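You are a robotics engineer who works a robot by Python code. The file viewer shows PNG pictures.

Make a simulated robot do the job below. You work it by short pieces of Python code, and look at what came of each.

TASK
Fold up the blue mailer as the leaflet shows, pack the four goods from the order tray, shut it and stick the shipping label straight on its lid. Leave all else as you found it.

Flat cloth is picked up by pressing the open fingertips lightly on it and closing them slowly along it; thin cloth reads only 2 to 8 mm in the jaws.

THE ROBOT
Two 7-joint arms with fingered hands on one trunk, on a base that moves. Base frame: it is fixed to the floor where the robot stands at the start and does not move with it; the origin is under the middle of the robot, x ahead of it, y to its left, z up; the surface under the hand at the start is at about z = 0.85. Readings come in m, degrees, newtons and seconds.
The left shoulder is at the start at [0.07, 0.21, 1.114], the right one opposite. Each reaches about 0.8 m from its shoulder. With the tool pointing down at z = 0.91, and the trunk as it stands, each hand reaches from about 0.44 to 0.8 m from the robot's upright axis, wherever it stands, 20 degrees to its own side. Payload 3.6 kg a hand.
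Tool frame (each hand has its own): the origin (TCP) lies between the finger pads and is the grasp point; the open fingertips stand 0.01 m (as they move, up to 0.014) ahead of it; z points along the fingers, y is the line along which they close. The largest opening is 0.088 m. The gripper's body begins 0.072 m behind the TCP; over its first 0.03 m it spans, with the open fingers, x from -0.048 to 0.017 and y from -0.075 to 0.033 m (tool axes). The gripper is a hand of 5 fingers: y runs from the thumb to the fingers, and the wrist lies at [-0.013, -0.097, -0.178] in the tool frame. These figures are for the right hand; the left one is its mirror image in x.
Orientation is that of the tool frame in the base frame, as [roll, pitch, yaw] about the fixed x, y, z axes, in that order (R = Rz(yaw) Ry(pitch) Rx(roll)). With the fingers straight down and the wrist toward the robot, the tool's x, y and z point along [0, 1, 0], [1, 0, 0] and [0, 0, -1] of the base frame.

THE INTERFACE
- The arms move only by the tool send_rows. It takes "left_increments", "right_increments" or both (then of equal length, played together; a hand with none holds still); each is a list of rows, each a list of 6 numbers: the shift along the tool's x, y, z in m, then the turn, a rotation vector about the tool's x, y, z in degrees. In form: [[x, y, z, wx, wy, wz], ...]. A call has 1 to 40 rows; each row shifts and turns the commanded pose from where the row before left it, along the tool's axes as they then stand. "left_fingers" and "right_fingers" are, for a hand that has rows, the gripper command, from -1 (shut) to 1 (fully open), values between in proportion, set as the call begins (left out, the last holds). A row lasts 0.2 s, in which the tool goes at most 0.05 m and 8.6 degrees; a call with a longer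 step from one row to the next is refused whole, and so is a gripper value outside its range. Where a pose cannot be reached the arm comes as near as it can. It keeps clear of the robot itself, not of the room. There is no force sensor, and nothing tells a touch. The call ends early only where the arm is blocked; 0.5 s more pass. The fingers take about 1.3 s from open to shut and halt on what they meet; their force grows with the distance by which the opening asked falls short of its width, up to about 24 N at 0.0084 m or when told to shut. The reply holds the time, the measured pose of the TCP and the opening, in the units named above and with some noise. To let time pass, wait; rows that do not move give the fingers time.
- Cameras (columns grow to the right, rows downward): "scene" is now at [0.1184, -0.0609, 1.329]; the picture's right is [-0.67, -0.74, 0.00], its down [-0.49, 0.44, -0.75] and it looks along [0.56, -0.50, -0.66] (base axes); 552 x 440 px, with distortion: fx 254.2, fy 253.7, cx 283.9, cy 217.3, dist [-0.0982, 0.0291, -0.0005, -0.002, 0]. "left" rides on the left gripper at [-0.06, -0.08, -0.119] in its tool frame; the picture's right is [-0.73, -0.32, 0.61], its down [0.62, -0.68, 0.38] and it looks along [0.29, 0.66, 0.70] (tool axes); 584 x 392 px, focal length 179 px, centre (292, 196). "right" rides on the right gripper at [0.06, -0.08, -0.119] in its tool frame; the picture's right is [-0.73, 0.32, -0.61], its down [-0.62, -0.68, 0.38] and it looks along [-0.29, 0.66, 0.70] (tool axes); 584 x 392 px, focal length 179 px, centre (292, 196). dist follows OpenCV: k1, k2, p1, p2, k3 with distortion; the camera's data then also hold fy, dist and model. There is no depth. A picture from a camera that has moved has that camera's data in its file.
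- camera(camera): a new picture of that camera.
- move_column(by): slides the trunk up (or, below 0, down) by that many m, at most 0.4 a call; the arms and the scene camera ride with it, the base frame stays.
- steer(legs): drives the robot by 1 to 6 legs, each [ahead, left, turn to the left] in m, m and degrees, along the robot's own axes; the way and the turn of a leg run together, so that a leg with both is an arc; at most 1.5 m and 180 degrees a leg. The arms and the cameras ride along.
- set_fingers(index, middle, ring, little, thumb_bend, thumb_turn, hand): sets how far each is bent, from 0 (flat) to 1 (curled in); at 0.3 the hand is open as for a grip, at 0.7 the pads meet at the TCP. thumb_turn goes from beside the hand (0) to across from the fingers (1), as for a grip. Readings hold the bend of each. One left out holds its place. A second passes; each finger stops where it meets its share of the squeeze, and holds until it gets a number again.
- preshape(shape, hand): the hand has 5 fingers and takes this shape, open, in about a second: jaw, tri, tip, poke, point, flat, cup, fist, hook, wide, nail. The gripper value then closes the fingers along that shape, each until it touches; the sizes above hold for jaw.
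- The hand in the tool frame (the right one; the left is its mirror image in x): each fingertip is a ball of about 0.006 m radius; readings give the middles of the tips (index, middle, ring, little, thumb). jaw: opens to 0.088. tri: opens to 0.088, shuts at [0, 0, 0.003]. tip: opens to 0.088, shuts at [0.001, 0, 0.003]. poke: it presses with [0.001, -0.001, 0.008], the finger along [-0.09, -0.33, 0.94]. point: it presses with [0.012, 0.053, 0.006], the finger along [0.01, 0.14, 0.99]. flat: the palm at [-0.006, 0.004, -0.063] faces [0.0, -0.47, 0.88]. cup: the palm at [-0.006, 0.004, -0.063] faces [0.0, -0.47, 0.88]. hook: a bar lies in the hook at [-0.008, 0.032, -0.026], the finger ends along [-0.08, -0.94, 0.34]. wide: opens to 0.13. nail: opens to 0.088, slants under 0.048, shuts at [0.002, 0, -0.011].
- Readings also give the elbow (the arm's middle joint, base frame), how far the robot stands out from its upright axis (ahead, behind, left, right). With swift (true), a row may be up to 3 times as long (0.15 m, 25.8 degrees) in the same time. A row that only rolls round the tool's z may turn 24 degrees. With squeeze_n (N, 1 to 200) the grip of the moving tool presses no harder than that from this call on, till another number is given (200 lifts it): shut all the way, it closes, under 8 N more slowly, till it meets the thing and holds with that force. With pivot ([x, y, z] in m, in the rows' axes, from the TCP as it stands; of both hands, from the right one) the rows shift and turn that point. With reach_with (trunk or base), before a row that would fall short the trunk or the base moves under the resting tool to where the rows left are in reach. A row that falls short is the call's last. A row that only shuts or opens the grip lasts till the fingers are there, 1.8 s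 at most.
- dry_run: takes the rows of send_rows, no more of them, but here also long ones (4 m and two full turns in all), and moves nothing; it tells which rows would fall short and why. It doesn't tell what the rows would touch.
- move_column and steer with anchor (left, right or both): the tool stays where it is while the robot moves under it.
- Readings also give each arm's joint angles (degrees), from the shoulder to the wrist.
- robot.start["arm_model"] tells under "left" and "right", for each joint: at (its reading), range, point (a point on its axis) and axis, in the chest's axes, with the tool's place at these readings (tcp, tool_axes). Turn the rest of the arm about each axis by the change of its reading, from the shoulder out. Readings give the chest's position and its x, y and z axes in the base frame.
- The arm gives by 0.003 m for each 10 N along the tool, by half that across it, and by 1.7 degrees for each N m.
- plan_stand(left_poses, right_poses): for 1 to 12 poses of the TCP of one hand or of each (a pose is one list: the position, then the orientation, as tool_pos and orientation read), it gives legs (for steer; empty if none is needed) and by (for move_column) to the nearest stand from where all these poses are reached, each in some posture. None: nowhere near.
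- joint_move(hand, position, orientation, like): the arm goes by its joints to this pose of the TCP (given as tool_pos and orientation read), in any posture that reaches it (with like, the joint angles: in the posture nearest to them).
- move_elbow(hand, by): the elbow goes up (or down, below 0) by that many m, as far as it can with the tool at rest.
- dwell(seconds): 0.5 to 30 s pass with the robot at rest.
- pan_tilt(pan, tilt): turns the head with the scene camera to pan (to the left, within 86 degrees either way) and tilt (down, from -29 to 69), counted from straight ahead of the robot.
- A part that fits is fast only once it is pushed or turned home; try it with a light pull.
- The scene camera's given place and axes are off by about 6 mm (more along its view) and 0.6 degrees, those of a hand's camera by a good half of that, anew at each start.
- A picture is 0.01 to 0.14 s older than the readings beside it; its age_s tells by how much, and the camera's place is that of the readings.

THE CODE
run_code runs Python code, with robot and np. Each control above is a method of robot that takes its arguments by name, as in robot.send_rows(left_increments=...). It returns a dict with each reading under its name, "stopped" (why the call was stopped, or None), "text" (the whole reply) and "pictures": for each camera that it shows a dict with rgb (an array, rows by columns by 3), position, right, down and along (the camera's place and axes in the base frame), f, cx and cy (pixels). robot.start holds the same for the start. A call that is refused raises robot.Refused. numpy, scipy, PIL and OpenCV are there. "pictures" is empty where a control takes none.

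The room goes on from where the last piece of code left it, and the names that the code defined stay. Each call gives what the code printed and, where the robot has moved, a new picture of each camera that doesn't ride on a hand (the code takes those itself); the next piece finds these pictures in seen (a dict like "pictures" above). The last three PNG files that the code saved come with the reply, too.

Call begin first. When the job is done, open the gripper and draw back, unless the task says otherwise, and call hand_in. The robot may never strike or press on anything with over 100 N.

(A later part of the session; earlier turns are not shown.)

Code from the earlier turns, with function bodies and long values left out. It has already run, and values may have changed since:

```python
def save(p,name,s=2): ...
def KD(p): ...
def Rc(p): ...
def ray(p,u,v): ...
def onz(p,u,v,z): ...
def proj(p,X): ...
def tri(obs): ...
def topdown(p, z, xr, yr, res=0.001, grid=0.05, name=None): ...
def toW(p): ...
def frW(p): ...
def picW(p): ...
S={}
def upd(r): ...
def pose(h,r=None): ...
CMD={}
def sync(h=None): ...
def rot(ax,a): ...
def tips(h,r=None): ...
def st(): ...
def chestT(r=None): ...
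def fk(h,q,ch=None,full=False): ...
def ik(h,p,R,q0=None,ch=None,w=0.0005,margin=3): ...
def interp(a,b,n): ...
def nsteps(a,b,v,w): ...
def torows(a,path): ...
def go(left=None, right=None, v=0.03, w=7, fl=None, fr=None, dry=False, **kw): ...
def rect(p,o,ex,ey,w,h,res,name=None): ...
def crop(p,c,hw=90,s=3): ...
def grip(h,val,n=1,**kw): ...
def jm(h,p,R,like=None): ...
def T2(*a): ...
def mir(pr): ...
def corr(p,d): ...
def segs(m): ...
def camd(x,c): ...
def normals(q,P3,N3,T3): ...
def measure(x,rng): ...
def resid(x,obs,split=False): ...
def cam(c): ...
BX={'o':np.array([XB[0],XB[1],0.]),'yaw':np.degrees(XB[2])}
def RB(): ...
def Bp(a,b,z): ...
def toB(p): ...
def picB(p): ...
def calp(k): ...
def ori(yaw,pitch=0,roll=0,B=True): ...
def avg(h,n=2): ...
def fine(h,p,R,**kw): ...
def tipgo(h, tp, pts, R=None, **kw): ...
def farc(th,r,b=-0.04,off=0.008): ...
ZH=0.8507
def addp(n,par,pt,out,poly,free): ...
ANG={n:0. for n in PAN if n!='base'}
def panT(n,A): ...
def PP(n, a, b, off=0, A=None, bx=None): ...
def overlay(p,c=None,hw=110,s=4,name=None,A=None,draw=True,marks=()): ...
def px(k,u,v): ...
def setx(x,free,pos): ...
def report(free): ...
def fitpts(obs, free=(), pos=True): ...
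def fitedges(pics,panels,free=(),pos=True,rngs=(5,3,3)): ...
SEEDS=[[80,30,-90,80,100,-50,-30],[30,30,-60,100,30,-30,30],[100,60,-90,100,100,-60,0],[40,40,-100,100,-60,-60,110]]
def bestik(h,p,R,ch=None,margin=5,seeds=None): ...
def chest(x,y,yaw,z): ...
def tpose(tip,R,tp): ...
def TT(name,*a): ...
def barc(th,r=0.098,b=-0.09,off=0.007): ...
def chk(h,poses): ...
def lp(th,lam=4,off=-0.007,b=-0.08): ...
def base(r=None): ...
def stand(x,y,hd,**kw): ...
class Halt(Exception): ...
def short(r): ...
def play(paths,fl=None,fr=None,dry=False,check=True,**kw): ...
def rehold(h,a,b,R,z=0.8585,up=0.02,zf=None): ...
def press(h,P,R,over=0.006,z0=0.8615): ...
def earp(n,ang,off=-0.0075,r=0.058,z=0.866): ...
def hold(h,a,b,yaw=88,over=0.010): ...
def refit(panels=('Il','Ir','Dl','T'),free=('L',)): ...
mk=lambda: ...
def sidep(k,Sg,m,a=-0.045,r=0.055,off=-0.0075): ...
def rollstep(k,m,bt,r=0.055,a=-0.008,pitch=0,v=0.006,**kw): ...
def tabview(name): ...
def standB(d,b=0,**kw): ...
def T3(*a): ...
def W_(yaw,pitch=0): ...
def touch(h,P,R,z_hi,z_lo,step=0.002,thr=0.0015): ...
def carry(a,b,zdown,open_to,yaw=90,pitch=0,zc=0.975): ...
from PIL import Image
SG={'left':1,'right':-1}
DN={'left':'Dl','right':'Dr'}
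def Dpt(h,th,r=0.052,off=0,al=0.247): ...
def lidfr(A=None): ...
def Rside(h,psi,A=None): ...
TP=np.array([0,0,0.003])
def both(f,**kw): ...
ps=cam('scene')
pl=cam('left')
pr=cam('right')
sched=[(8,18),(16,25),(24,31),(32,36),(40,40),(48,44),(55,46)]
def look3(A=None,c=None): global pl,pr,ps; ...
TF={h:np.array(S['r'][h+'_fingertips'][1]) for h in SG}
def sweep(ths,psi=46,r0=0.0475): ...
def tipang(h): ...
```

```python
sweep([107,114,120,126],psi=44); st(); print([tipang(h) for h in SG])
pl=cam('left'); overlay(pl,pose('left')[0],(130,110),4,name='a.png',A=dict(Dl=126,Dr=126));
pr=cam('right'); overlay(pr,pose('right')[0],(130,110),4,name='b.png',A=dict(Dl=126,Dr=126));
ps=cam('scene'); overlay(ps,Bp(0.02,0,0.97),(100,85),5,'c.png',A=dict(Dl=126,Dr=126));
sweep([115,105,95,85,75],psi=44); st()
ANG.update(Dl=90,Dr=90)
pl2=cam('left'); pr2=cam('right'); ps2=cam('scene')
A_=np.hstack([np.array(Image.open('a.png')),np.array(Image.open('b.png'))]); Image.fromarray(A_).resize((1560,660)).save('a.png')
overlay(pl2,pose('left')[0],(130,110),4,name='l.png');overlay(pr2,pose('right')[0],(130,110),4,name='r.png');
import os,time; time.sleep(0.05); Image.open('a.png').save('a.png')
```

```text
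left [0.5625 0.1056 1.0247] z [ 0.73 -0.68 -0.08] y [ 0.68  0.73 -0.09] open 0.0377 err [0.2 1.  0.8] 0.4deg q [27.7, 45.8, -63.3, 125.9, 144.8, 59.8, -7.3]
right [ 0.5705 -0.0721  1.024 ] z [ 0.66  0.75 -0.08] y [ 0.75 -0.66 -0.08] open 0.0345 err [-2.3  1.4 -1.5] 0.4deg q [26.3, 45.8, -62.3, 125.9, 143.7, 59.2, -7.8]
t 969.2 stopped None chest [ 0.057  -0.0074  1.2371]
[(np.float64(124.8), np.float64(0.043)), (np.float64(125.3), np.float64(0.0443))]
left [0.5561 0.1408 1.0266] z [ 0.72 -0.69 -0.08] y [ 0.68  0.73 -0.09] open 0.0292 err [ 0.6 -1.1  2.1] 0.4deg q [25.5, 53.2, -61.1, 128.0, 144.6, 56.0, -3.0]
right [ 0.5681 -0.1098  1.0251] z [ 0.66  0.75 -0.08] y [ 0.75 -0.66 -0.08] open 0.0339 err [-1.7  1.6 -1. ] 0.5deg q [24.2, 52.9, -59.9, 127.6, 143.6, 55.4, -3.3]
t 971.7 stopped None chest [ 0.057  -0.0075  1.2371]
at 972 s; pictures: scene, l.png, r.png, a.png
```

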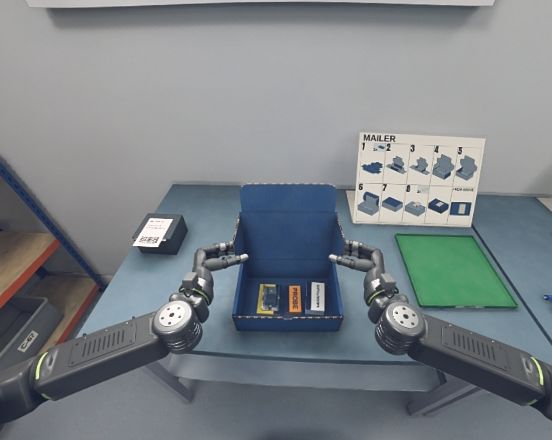

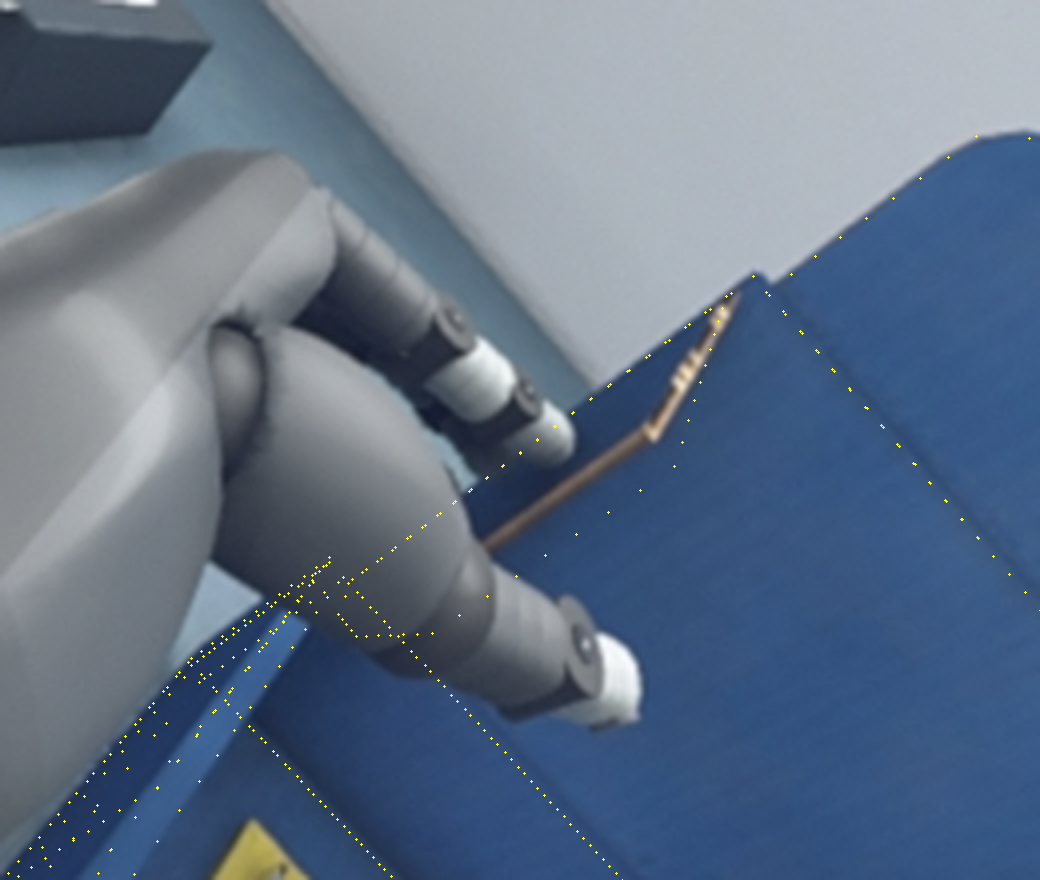

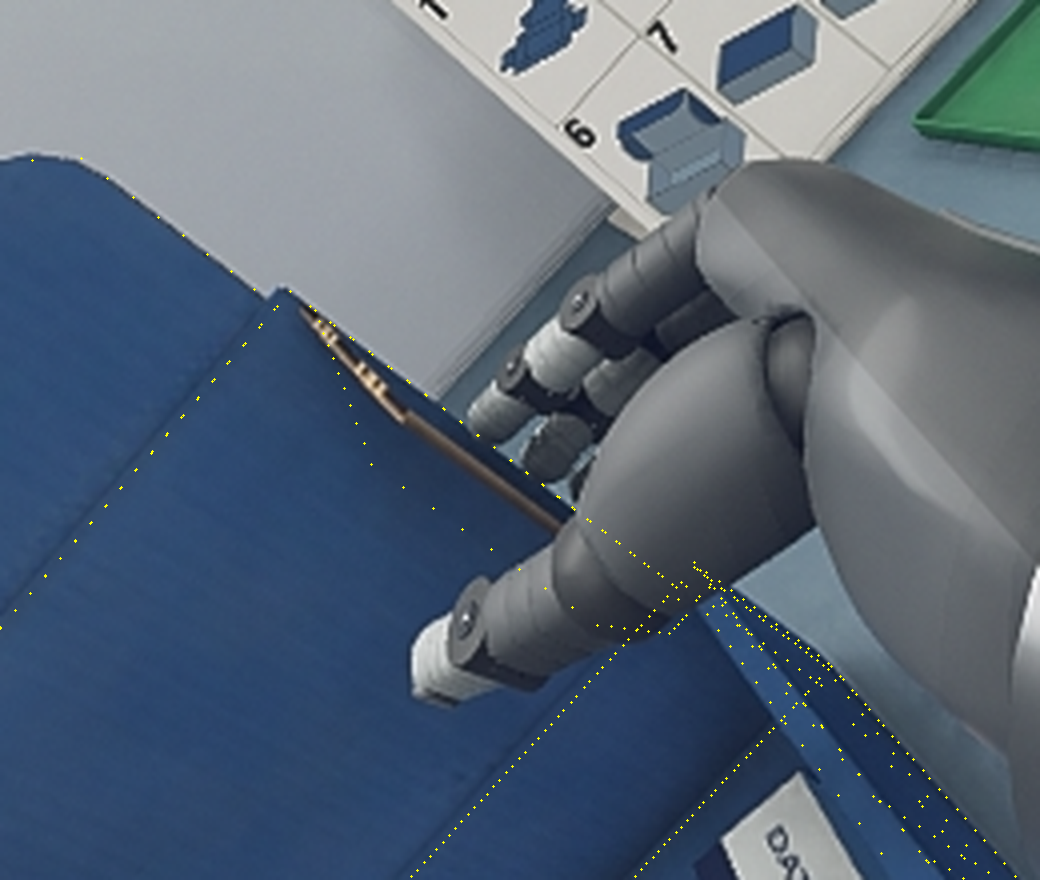

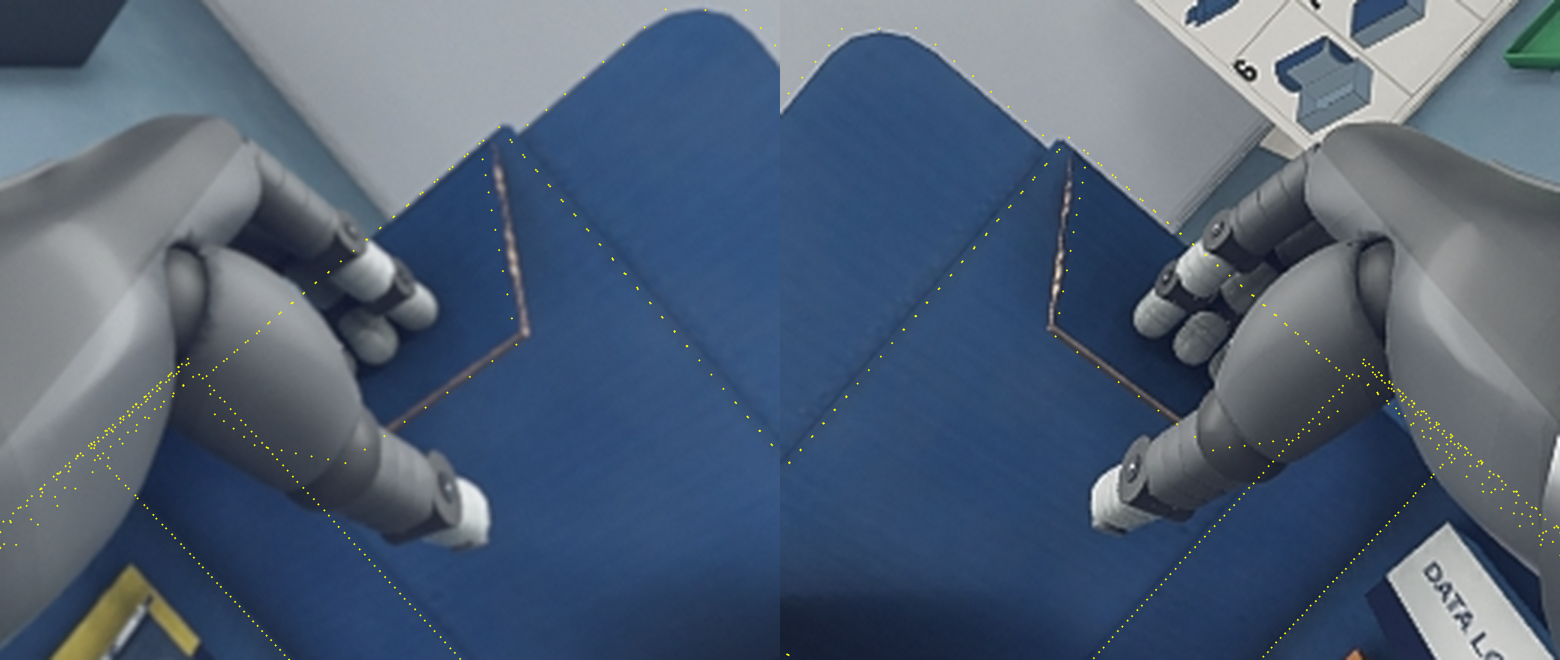

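```python
sweep([66,60],psi=44); st(); print([tipang(h) for h in SG])
ANG.update(Dl=75,Dr=75); look3()
```

```text
left [0.5591 0.1527 1.0251] z [ 0.72 -0.69 -0.08] y [ 0.68  0.73 -0.09] open 0.0299 err [-1.  -0.5  1.2] 0.3deg q [25.4, 55.0, -60.3, 127.4, 144.8, 54.2, -1.6]
right [ 0.5736 -0.1205  1.0241] z [ 0.66  0.75 -0.08] y [ 0.75 -0.66 -0.08] open 0.0337 err [-1.8  1.7 -1.4] 0.5deg q [24.2, 54.6, -59.1, 126.8, 143.9, 53.5, -1.8]
t 972.7 stopped None chest [ 0.057  -0.0075  1.2371]
[(np.float64(62.0), np.float64(0.0486)), (np.float64(63.3), np.float64(0.0477))]
at 973 s; pictures: scene, s.png, l.png, r.png
```

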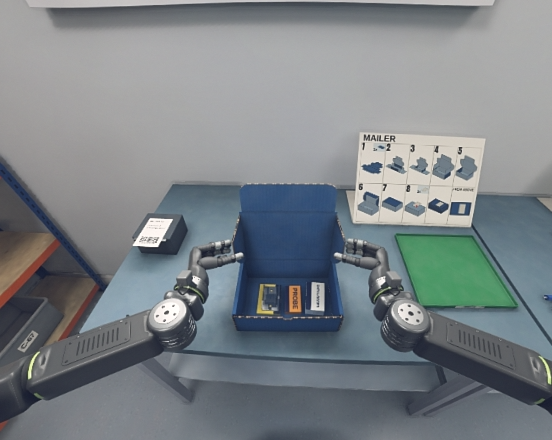

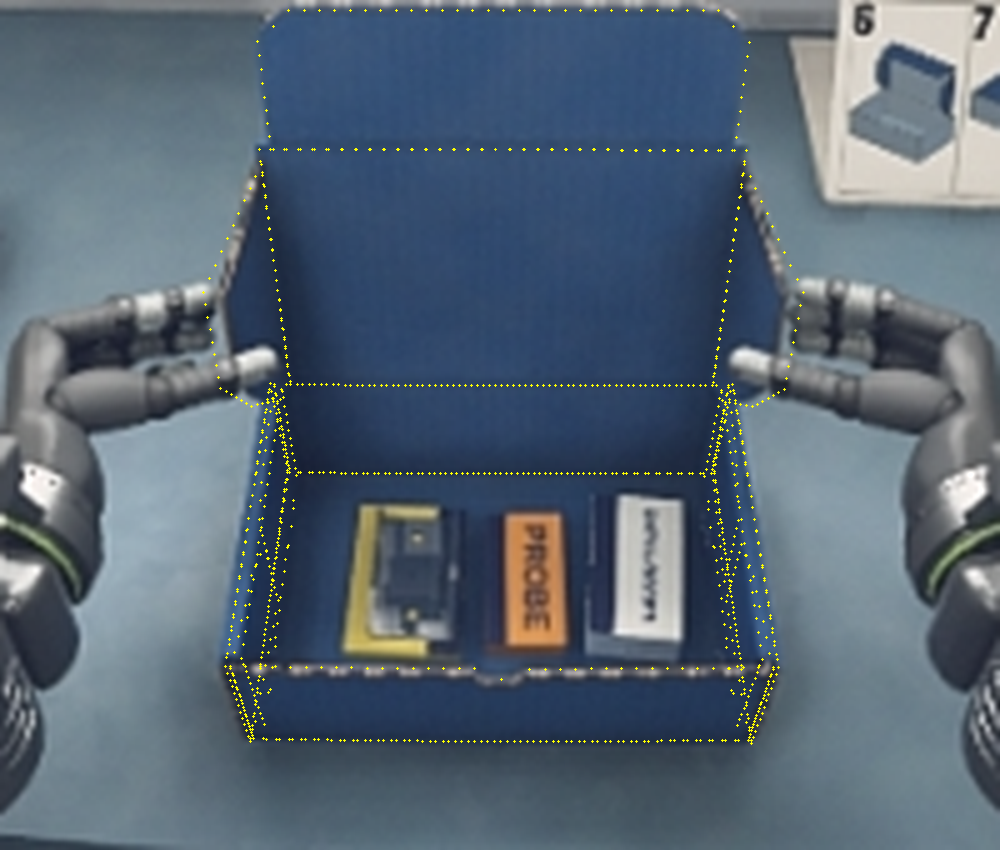

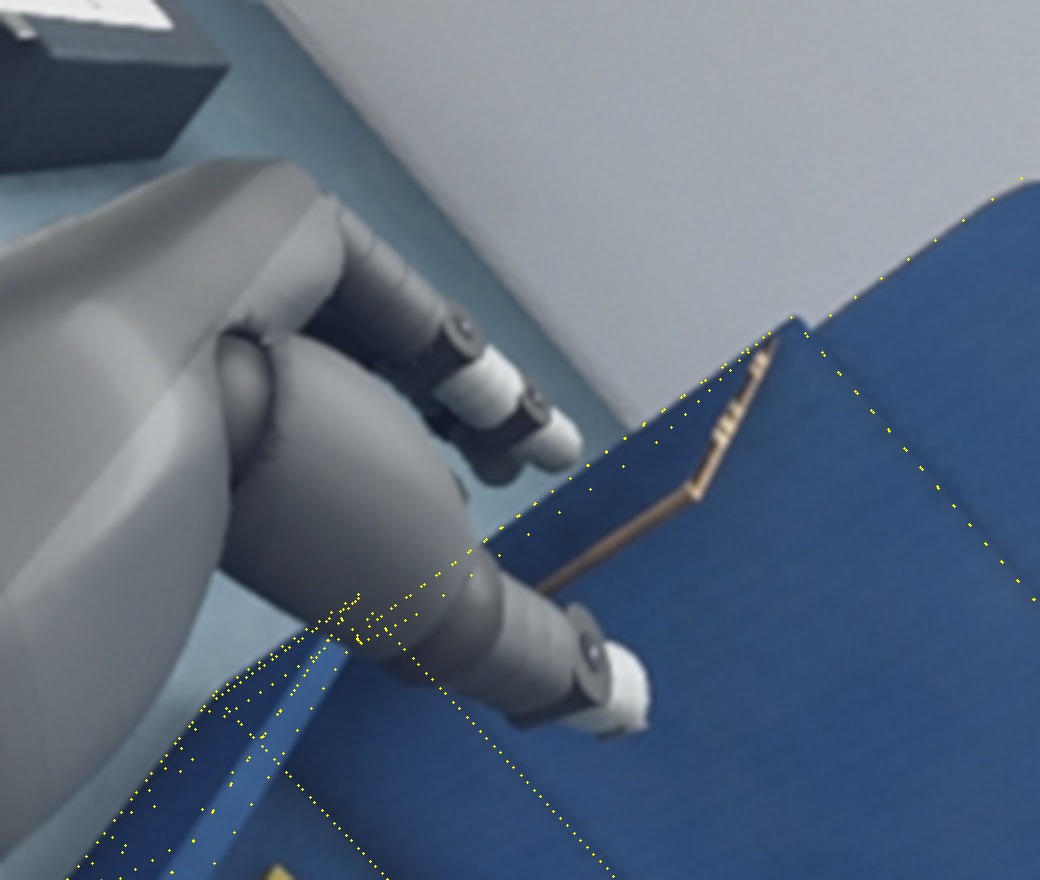

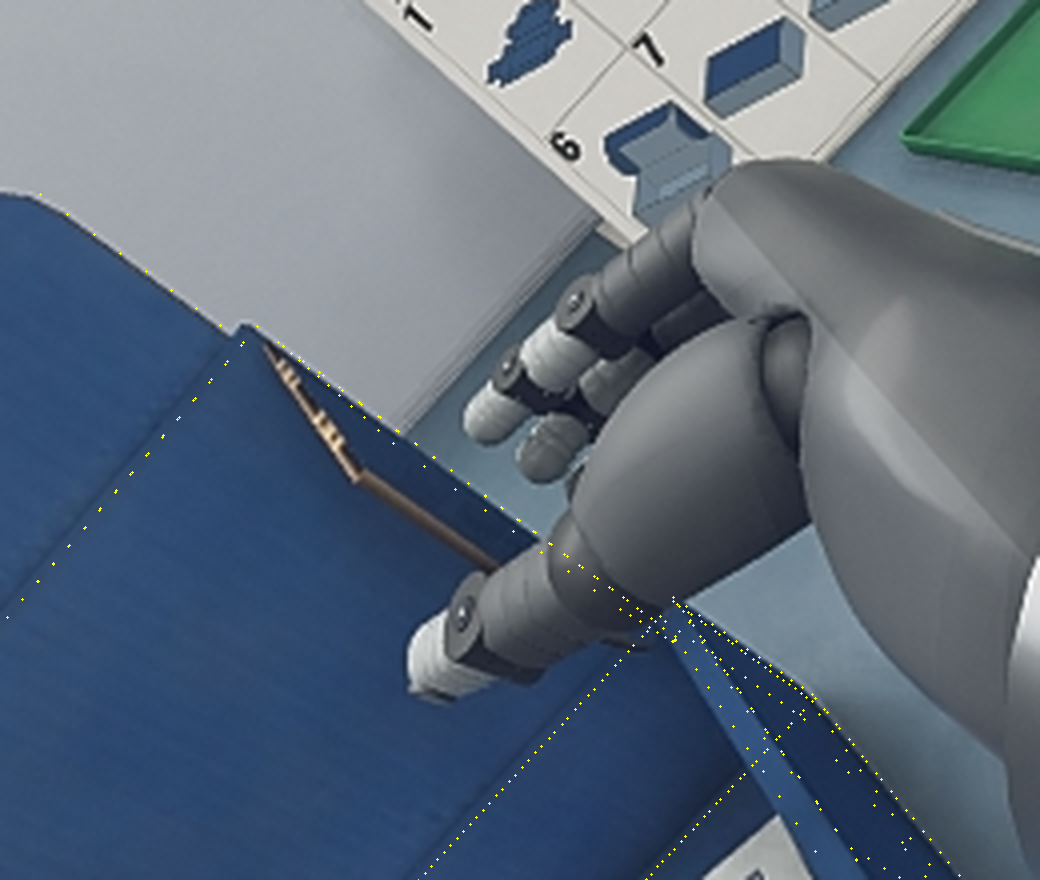

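```python
fitpts([('s',250,743,'base',-0.078,0.1205),('s',757,743,'base',-0.078,-0.1205),('s',225,668,'Sl',-0.078,0.199),('s',777,670,'Sr',-0.078,-0.199),
 ('r',246,323,'L',0.302,-0.11),('l',796,315,'L',0.302,0.11),('r',358,479,'Dr',0.273,-0.177),('l',696,493,'Dl',0.273,0.177),('s',221,299,'Dl',0.273,0.177),('s',788,301,'Dr',0.273,-0.177)],free=('L','Dl','Dr'))
for h in SG: print(h,S['r'][h+'_fingertips'],S['r'][h+'_bend'])
```

```text
box [0.5192 0.0142] 3.09 {'L': -5.0, 'Dl': 83.4, 'Dr': 82.1}
[-0.1  0.3 -0.7 -0.   0.1  0.2  0.4 -0.5  2.5  1.2 -1.5  0.5  1.   0.5 -0.3  0.1  0.6 -0.5 -0.7 -1.2]
left [[-0.0046, -0.0003, 0.0031], [0.0093, 0.005, 0.0024], [0.0238, 0.0049, -0.0001], [0.0365, 0.0063, -0.0106], [0.0049, -0.0444, 0.003]] [0.71, 0.71, 0.7, 0.71, 0.37, 1.0]
right [[0.0061, 0.003, 0.0036], [-0.0106, 0.0026, 0.003], [-0.0237, 0.0028, -0.0001], [-0.036, 0.0012, -0.0102], [-0.0053, -0.0442, 0.0014]] [0.7, 0.71, 0.71, 0.72, 0.35, 1.0]
at 973 s; pictures: none, as the robot has not moved
```

```python
TF={'left':np.array([0.0093,0.0052,0.0026]),'right':np.array([-0.0106,0.0028,0.003])}
sweep([75,90,100,110,120,127,134],psi=44); print([tipang(h) for h in SG])
upd(robot.dwell(seconds=4)); print([tipang(h) for h in SG])
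pl=cam('left'); a1=overlay(pl,pose('left')[0],(130,110),3,A=dict(Dl=133,Dr=133));
pr=cam('right'); a2=overlay(pr,pose('right')[0],(130,110),3,A=dict(Dl=133,Dr=133));
sweep([120,105,95,85,72],psi=44); upd(robot.dwell(seconds=2))
ANG.update(Dl=92,Dr=92); look3()
Image.fromarray(np.hstack([a1,a2])).save('a.png')
```

```text
[(np.float64(132.6), np.float64(0.0415)), (np.float64(133.1), np.float64(0.0434))]
[(np.float64(132.6), np.float64(0.0415)), (np.float64(133.2), np.float64(0.0434))]
at 986 s; pictures: scene, l.png, r.png, a.png
```

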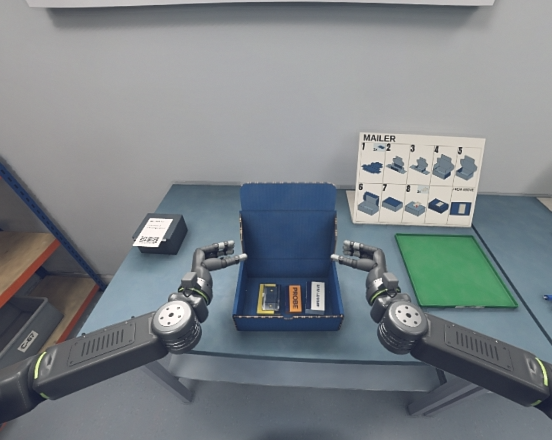

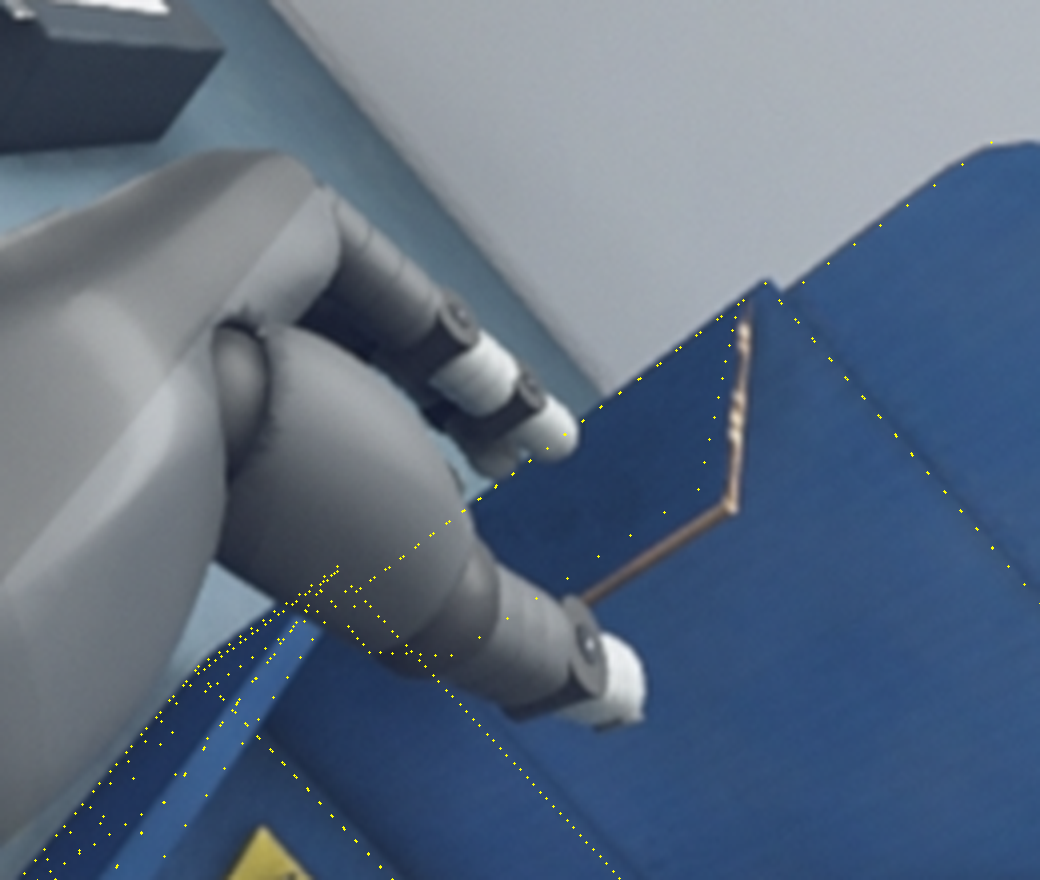

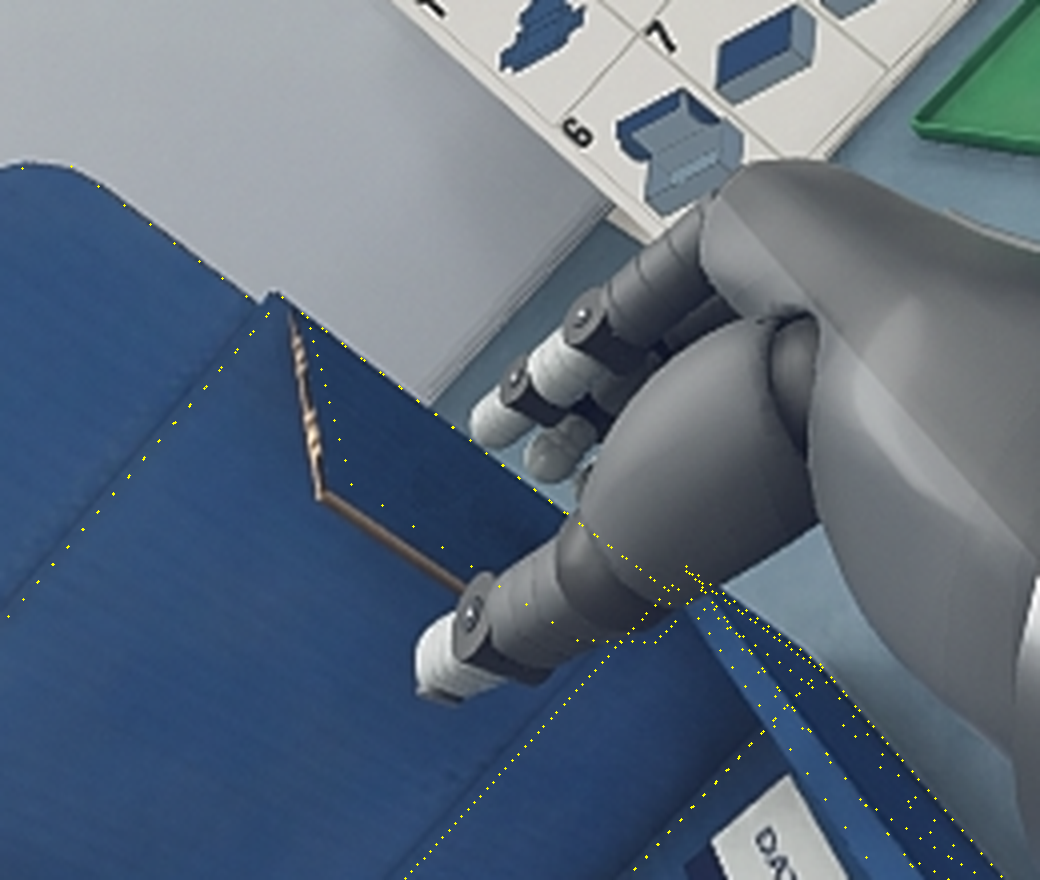

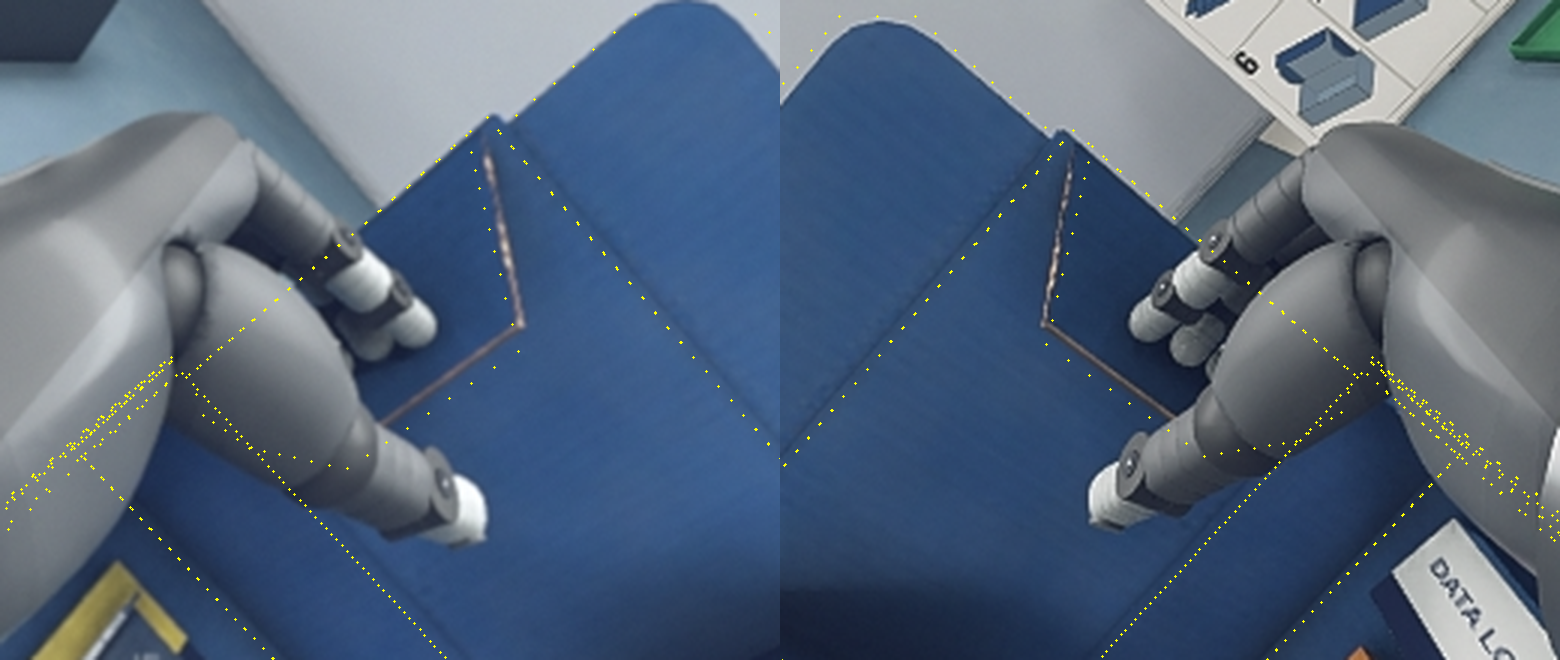

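```python
fitpts([('r',275,291,'L',0.302,-0.11),('l',767,278,'L',0.302,0.11),('r',319,496,'Dr',0.273,-0.177),('l',732,510,'Dl',0.273,0.177)],free=('L','Dl','Dr'),pos=False)
both(lambda h:[(CMD[h][0]+RB()@[-0.025,SG[h]*0.025,0],None),(Bp(0.0,SG[h]*0.26,1.04),Rside(h,25))],v=0.015)
for h in SG: grip(h,0.05/0.044-1,squeeze_n=200)
st()
def Tpt(T,r=0.056,off=0,b=0,A=None):
    AA=dict(A or {}); AA['T']=T; return PP('T',0.302+r,b,off,AA)
for h in SG:
  print(h)
  for yaw in (0,):
    q=None
    for T,pitch in ((0,10),(25,30),(55,50),(90,55)):
        P=Tpt(T,b=SG[h]*0.04); R=ori(yaw,pitch)
        if q is None: c,q=bestik(h,P,R)
        q,e1,e2=ik(h,P,R,q); print(T,np.round(q),round(e1*1000+e2,1))
look3()
```

```text
box [0.5192 0.0142] 3.09 {'L': -6.2, 'Dl': 98.8, 'Dr': 97.9}
[ 2.1  1.  -1.2  0.7  0.7  0.6  0.4 -0.4]
left [0.5029 0.2744 1.0418] z [ 0.47 -0.88 -0.06] y [ 0.87  0.47 -0.14] open 0.05 err [-2.3  0.7  1.8] 0.5deg q [13.1, 89.1, -51.6, 123.1, 95.0, 26.3, 69.1]
right [ 0.5312 -0.2444  1.0371] z [ 0.37  0.93 -0.06] y [ 0.92 -0.38 -0.13] open 0.0491 err [-2.   1.  -2.9] 0.3deg q [9.0, 87.6, -47.4, 121.6, 91.8, 25.6, 70.8]
t 990.4 stopped None chest [ 0.057  -0.0077  1.2364]
left
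0 [106.  27. -99. 104.  56. -76.  84.] 0.0
25 [ 117.   24. -119.  121.   34.  -78.  113.] 0.0
55 [ 135.    1. -144.  128.   29.  -78.  150.] 12.9
90 [ 132.    1. -144.  129.   28.  -78.  150.] 25.3
right
0 [ 106.   28. -100.  105.   56.  -75.   84.] 0.0
25 [ 115.   26. -117.  121.   33.  -78.  112.] 0.0
55 [ 134.    4. -144.  129.   26.  -78.  149.] 13.0
90 [ 130.    6. -144.  130.   23.  -78.  148.] 25.2
at 990 s; pictures: scene, s.png, l.png, r.png
```

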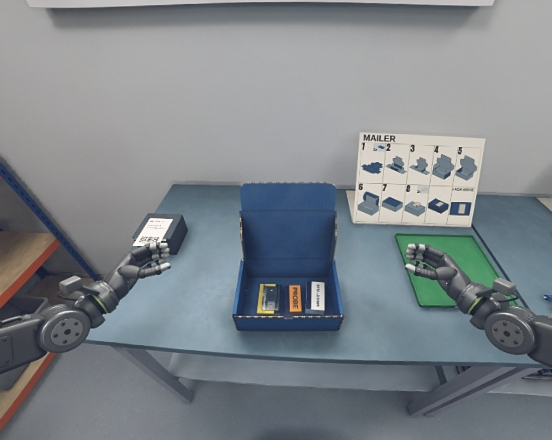

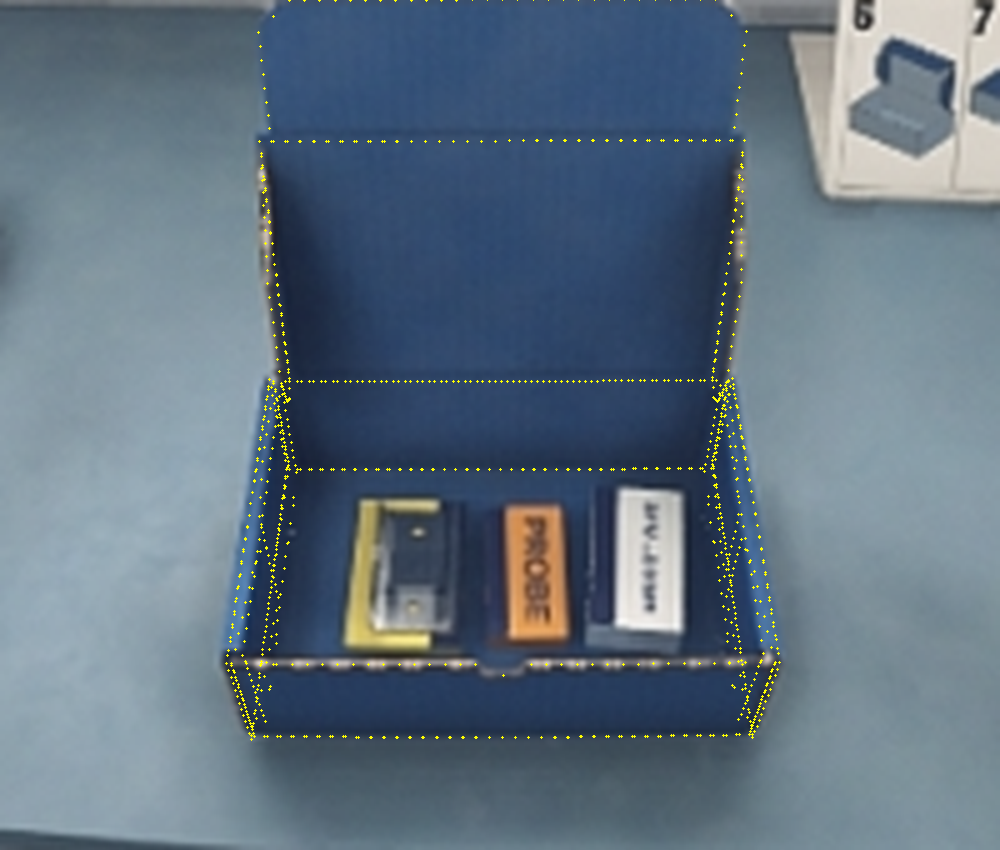

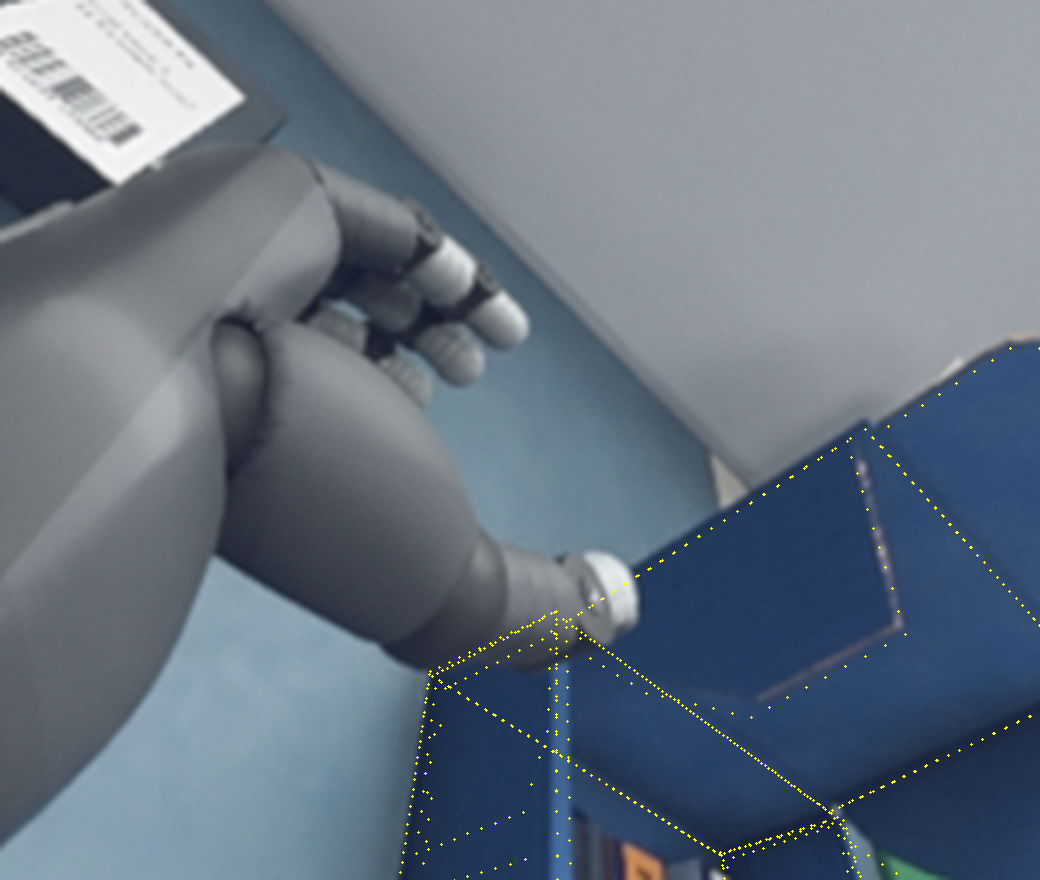

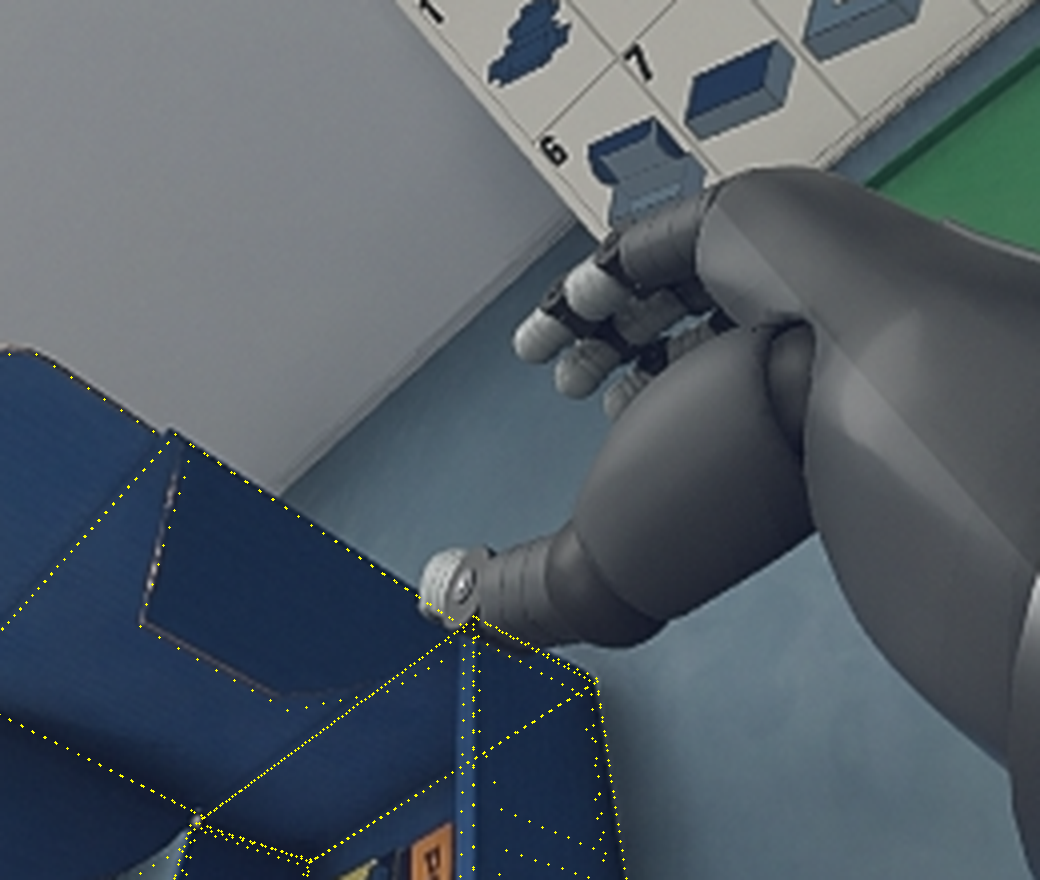

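```python
print(chestT()); print(SEEDS)
ANG.update(Dl=97.5,Dr=97)
def Rstop(psi=-25,down=25):
    s=-1; c,n=np.cos(np.radians(psi)),np.sin(np.radians(psi))
    z=np.array([n,-s*c,0]); y=np.array([c,s*n,0]); up=np.array([0,0,1.])
    z=z*np.cos(np.radians(down))-up*np.sin(np.radians(down))
    return RB()@np.c_[np.cross(y,z),y,z]
RS=Rstop(); PS=Bp(0.0865,-0.093,0.905)-RS@np.array([-0.009,0.05,0.003])
bb=-0.04
LP=[(Tpt(0,0.10,b=bb),ori(0,10)),(Tpt(0,b=bb),ori(0,10)),(Tpt(28,b=bb),ori(0,30)),(Tpt(55,b=bb),ori(0,42)),(Tpt(88,0.05,b=bb),ori(0,42)),(Tpt(70,0.05,b=bb,A={'L':50}),ori(0,45)),
    (Tpt(50,0.02,b=bb,A={'L':25}),ori(0,0)),(Tpt(105,0.02,b=bb,A={'L':65}),ori(0,38)),(Tpt(90,0.0,b=bb,A={'L':90}),ori(0,30))]
c0=chestT()
for d in (0.46,0.50,0.54):
  for b0 in (-0.15,-0.24):
    for zc in (1.237,1.33):
        ch=(Bp(-d,b0,zc),RB()) if np.shape(c0[0])==(3,) else (RB(),Bp(-d,b0,zc))
        c,q=bestik('left',*LP[0],ch=ch); E=[];Q=[]
        for P,R in LP:
            q,e1,e2=ik('left',P,R,q,ch,margin=5); E.append(round(e1*1000+e2)); Q.append(q)
        cr,qr=bestik('right',PS,RS,ch=ch)
        print(d,b0,zc,E,'q4',np.round([min(x[3] for x in Q),max(x[3] for x in Q)]),'q6',np.round([min(x[5] for x in Q),max(x[5] for x in Q)]),'R',round(cr,1),np.round(qr))
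```

```text
(array([ 0.057 , -0.0077,  1.2364]), array([[ 0.9988, -0.049 ,  0.0014],
       [ 0.049 ,  0.9988,  0.0001],
       [-0.0014,  0.    ,  1.    ]]))
[[80, 30, -90, 80, 100, -50, -30], [30, 30, -60, 100, 30, -30, 30], [100, 60, -90, 100, 100, -60, 0], [40, 40, -100, 100, -60, -60, 110]]
0.46 -0.15 1.237 [0, 0, 0, 7, 11, 53, 0, 9, 0] q4 [107. 139.] q6 [-76. -48.] R 0.0 [ 49.  32. -76.  81. 130. -26.  -7.]
0.46 -0.15 1.33 [0, 0, 0, 0, 0, 0, 0, 0, 0] q4 [110. 129.] q6 [-76. -74.] R 0.0 [ 41.  22. -72.  60. 142. -34. -30.]
0.46 -0.24 1.237 [0, 0, 0, 0, 0, 27, 0, 20, 13] q4 [110. 139.] q6 [-76. -70.] R 0.0 [ 52.  19. -80.  75. 122. -20.   3.]
0.46 -0.24 1.33 [0, 0, 0, 0, 0, 0, 0, 0, 0] q4 [112. 132.] q6 [-76. -66.] R 0.0 [ 40.   8. -68.  52. 130. -31. -24.]
0.5 -0.15 1.237 [0, 0, 0, 1, 5, 6, 0, 0, 0] q4 [ 97. 139.] q6 [-76. -74.] R 0.0 [ 50.  26. -71.  69. 131. -34. -10.]
0.5 -0.15 1.33 [0, 0, 0, 0, 0, 0, 0, 0, 0] q4 [100. 125.] q6 [-76. -68.] R 0.0 [ 43.  13. -64.  43. 137. -44. -32.]
0.5 -0.24 1.237 [0, 0, 0, 0, 0, 16, 0, 2, 0] q4 [ 99. 139.] q6 [-76. -67.] R 0.0 [ 52.  13. -74.  62. 127. -28.  -5.]
0.5 -0.24 1.33 [0, 0, 0, 0, 0, 0, 0, 0, 0] q4 [102. 128.] q6 [-76. -62.] R 0.0 [ 45.  -2. -61.  29. 132. -42. -33.]
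0.54 -0.15 1.237 [0, 0, 0, 0, 0, 0, 0, 0, 0] q4 [ 85. 135.] q6 [-76. -67.] R 0.0 [ 53.  18. -68.  53. 133. -42. -15.]
0.54 -0.15 1.33 [0, 0, 0, 0, 0, 0, 0, 0, 0] q4 [ 88. 120.] q6 [-76. -64.] R 4.4 [ 52.  -1. -64.  11. 143. -55. -42.]
0.54 -0.24 1.237 [0, 0, 0, 0, 0, 0, 0, 0, 0] q4 [ 88. 138.] q6 [-76. -62.] R 0.0 [ 54.   5. -68.  43. 130. -38. -14.]
0.54 -0.24 1.33 [0, 0, 0, 0, 0, 0, 0, 0, 0] q4 [ 91. 123.] q6 [-73. -57.] R 12.1 [ 52.  -9. -69.  11. 146. -42. -41.]
at 990 s; pictures: none, as the robot has not moved
```

```python
for d in (0.46,0.49,0.52):
  for b0 in (-0.18,-0.26):
    for zc in (1.28,1.33,1.38):
        ch=(Bp(-d,b0,zc),RB()); best=None
        for sd in ([80,30,-90,80,100,-50,-30],[60,60,-60,110,40,-60,50],[90,80,-70,110,70,-50,20]):
            q=np.array(sd,float); E=[];Q=[]
            for P,R in LP:
                q,e1,e2=ik('left',P,R,q,ch,margin=14); E.append(round(e1*1000+e2)); Q.append(q)
            if best is None or sum(E)<sum(best[0]): best=(E,Q)
        cr,qr=bestik('right',PS,RS,ch=ch,margin=14)
        print(d,b0,zc,best[0],np.round(best[1][1]),np.round(best[1][-2]),'R',round(cr,1),np.round(qr))
```

```text
0.46 -0.18 1.28 [0, 0, 2, 29, 16, 24, 73, 19, 11] [ 106.   44. -108.  113.   51.  -66.   82.] [ -3.  42. -55. 130. -62. -67.  84.] R 0.0 [ 44.  24. -72.  71. 129. -28. -13.]
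0.46 -0.18 1.33 [0, 0, 4, 0, 0, 2, 0, 0, 0] [  96.   44. -106.  112.   42.  -65.   84.] [  3.  46. -61. 127. -52. -67.  87.] R 0.0 [ 39.  17. -67.  58. 133. -34. -25.]
0.46 -0.18 1.38 [0, 0, 0, 0, 0, 0, 0, 0, 0] [  86.   44. -102.  110.   34.  -65.   84.] [  7.  45. -69. 117. -57. -67.  98.] R 0.0 [ 39.   9. -68.  38. 144. -41. -42.]
0.46 -0.26 1.28 [0, 0, 0, 26, 21, 27, 3, 22, 15] [ 96.  58. -96. 114.  51. -64.  67.] [ 11.  67. -71. 130. -63. -67. 112.] R 0.0 [ 46.  12. -75.  63. 125. -23.  -9.]
0.46 -0.26 1.33 [0, 0, 0, 4, 0, 5, 0, 0, 0] [ 84.  58. -90. 113.  42. -63.  68.] [ 14.  65. -74. 128. -51. -67. 106.] R 0.0 [ 41.   5. -70.  49. 133. -30. -26.]
0.46 -0.26 1.38 [0, 0, 0, 0, 0, 0, 0, 0, 0] [ 75.  57. -88. 111.  34. -60.  70.] [ 17.  60. -81. 118. -56. -67. 114.] R 0.5 [ 43.  -9. -70.  16. 150. -43. -49.]
0.49 -0.18 1.28 [0, 0, 0, 0, 0, 18, 0, 10, 0] [ 101.   42. -102.  105.   51.  -65.   75.] [  5.  43. -55. 130. -48. -67.  80.] R 0.0 [ 46.  19. -69.  61. 131. -34. -16.]
0.49 -0.18 1.33 [0, 0, 0, 0, 0, 0, 0, 0, 0] [ 91.  42. -98. 105.  43. -65.  77.] [ 10.  46. -64. 124. -47. -67.  88.] R 0.0 [ 42.  12. -65.  45. 134. -40. -29.]
0.49 -0.18 1.38 [0, 0, 0, 0, 0, 0, 0, 0, 0] [ 81.  42. -95. 103.  35. -64.  77.] [ 15.  45. -73. 114. -52. -67.  99.] R 2.8 [ 45.  -1. -69.  16. 150. -49. -48.]
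0.49 -0.26 1.28 [0, 0, 0, 0, 0, 21, 0, 13, 3] [ 91.  54. -90. 106.  51. -64.  61.] [ 17.  66. -70. 130. -50. -64. 105.] R 0.0 [ 47.   7. -71.  52. 128. -30. -15.]
0.49 -0.26 1.33 [0, 0, 0, 0, 0, 0, 0, 0, 0] [ 80.  54. -85. 106.  43. -62.  62.] [ 27.  64. -83. 125. -46. -67. 108.] R 0.0 [ 45.  -2. -67.  32. 137. -38. -33.]
0.49 -0.26 1.38 [0, 0, 0, 0, 0, 0, 0, 0, 0] [ 78.  53. -91. 104.  37. -56.  68.] [ 28.  59. -89. 115. -52. -67. 115.] R 11.5 [ 45.  -9. -71.  16. 150. -37. -47.]
0.52 -0.18 1.28 [0, 0, 0, 0, 0, 10, 0, 0, 0] [ 96.  39. -96.  97.  51. -65.  69.] [ 13.  45. -56. 129. -37. -67.  78.] R 0.0 [ 48.  13. -66.  48. 132. -40. -21.]
0.52 -0.18 1.33 [0, 0, 0, 0, 0, 0, 0, 0, 0] [ 85.  39. -91.  97.  43. -64.  69.] [ 19.  46. -68. 120. -43. -67.  91.] R 0.0 [ 48.   1. -60.  23. 135. -50. -37.]
0.52 -0.18 1.38 [0, 0, 0, 0, 0, 0, 0, 0, 0] [ 80.  38. -93.  95.  37. -61.  73.] [ 23.  44. -78. 110. -48. -67. 102.] R 13.6 [ 47.  -1. -70.  16. 150. -44. -47.]
0.52 -0.26 1.28 [0, 0, 0, 0, 0, 13, 0, 0, 0] [ 86.  50. -84.  98.  51. -64.  56.] [ 39.  66. -86. 130. -35. -67. 104.] R 0.0 [ 51.  -0. -69.  36. 135. -37. -23.]
0.52 -0.26 1.33 [0, 0, 0, 0, 0, 0, 0, 0, 0] [ 80.  50. -83.  98.  45. -60.  58.] [ 40.  62. -93. 121. -42. -67. 111.] R 7.0 [ 51.  -9. -74.  16. 150. -40. -40.]
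0.52 -0.26 1.38 [0, 0, 0, 0, 0, 0, 0, 0, 0] [ 76.  49. -87.  96.  39. -55.  63.] [ 31.  57. -88. 111. -49. -64. 115.] R 24.0 [ 49.  -9. -90.  16.  -7.  31. 130.]
at 990 s; pictures: none, as the robot has not moved
```

```python
go(left=(Bp(-0.05,0.33,1.08),None))
upd(robot.move_column(by=0.10)); sync()
standB(0.48,-0.18); upd(robot.pan_tilt(pan=18,tilt=48)); st()
grip('right',1)
RS=Rstop(); 
P1=Bp(0.11,-0.20,0.96)-RS@np.array([-0.009,0.05,0.003])
go(right=(P1,RS),v=0.025,w=5); st()
ps=cam('scene'); overlay(ps,Bp(0.02,0,0.97),(100,85),5,'s.png');
pr=cam('right'); overlay(pr,None,s=2,name='r.png');
pl=cam('left'); overlay(pl,None,s=2,name='l.png');
```

```text
base [ 0.05  -0.195  3.   ] None []
left [0.4461 0.1563 1.1844] z [ 0.47 -0.88 -0.06] y [ 0.87  0.48 -0.14] open 0.05 err [-0.2 -0.9 -0.5] 0.1deg q [11.2, 110.2, -58.9, 124.9, 78.4, 41.9, 95.1]
right [ 0.5292 -0.4287  1.1368] z [ 0.37  0.93 -0.06] y [ 0.92 -0.37 -0.13] open 0.049 err [-0.2 -1.4  0.8] 0.0deg q [12.1, 87.6, -50.5, 121.6, 92.0, 25.6, 70.8]
t 997.2 stopped None chest [ 0.0531 -0.1945  1.337 ]
left [0.446  0.1571 1.1837] z [ 0.47 -0.88 -0.06] y [ 0.87  0.48 -0.14] open 0.05 err [-0.3 -0.1 -1.2] 0.0deg q [11.3, 110.4, -59.1, 125.1, 78.4, 42.2, 95.0]
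right [ 0.5936 -0.2024  0.9709] z [-0.43  0.8  -0.42] y [ 0.88  0.47 -0.  ] open 0.088 err [-1.6 -0.2  1.5] 0.3deg q [64.8, 31.2, -107.2, 62.1, 8.5, 37.6, 130.0]
t 1001.3 stopped None chest [ 0.0537 -0.1943  1.3371]
at 1001 s; pictures: scene, s.png, r.png, l.png
```

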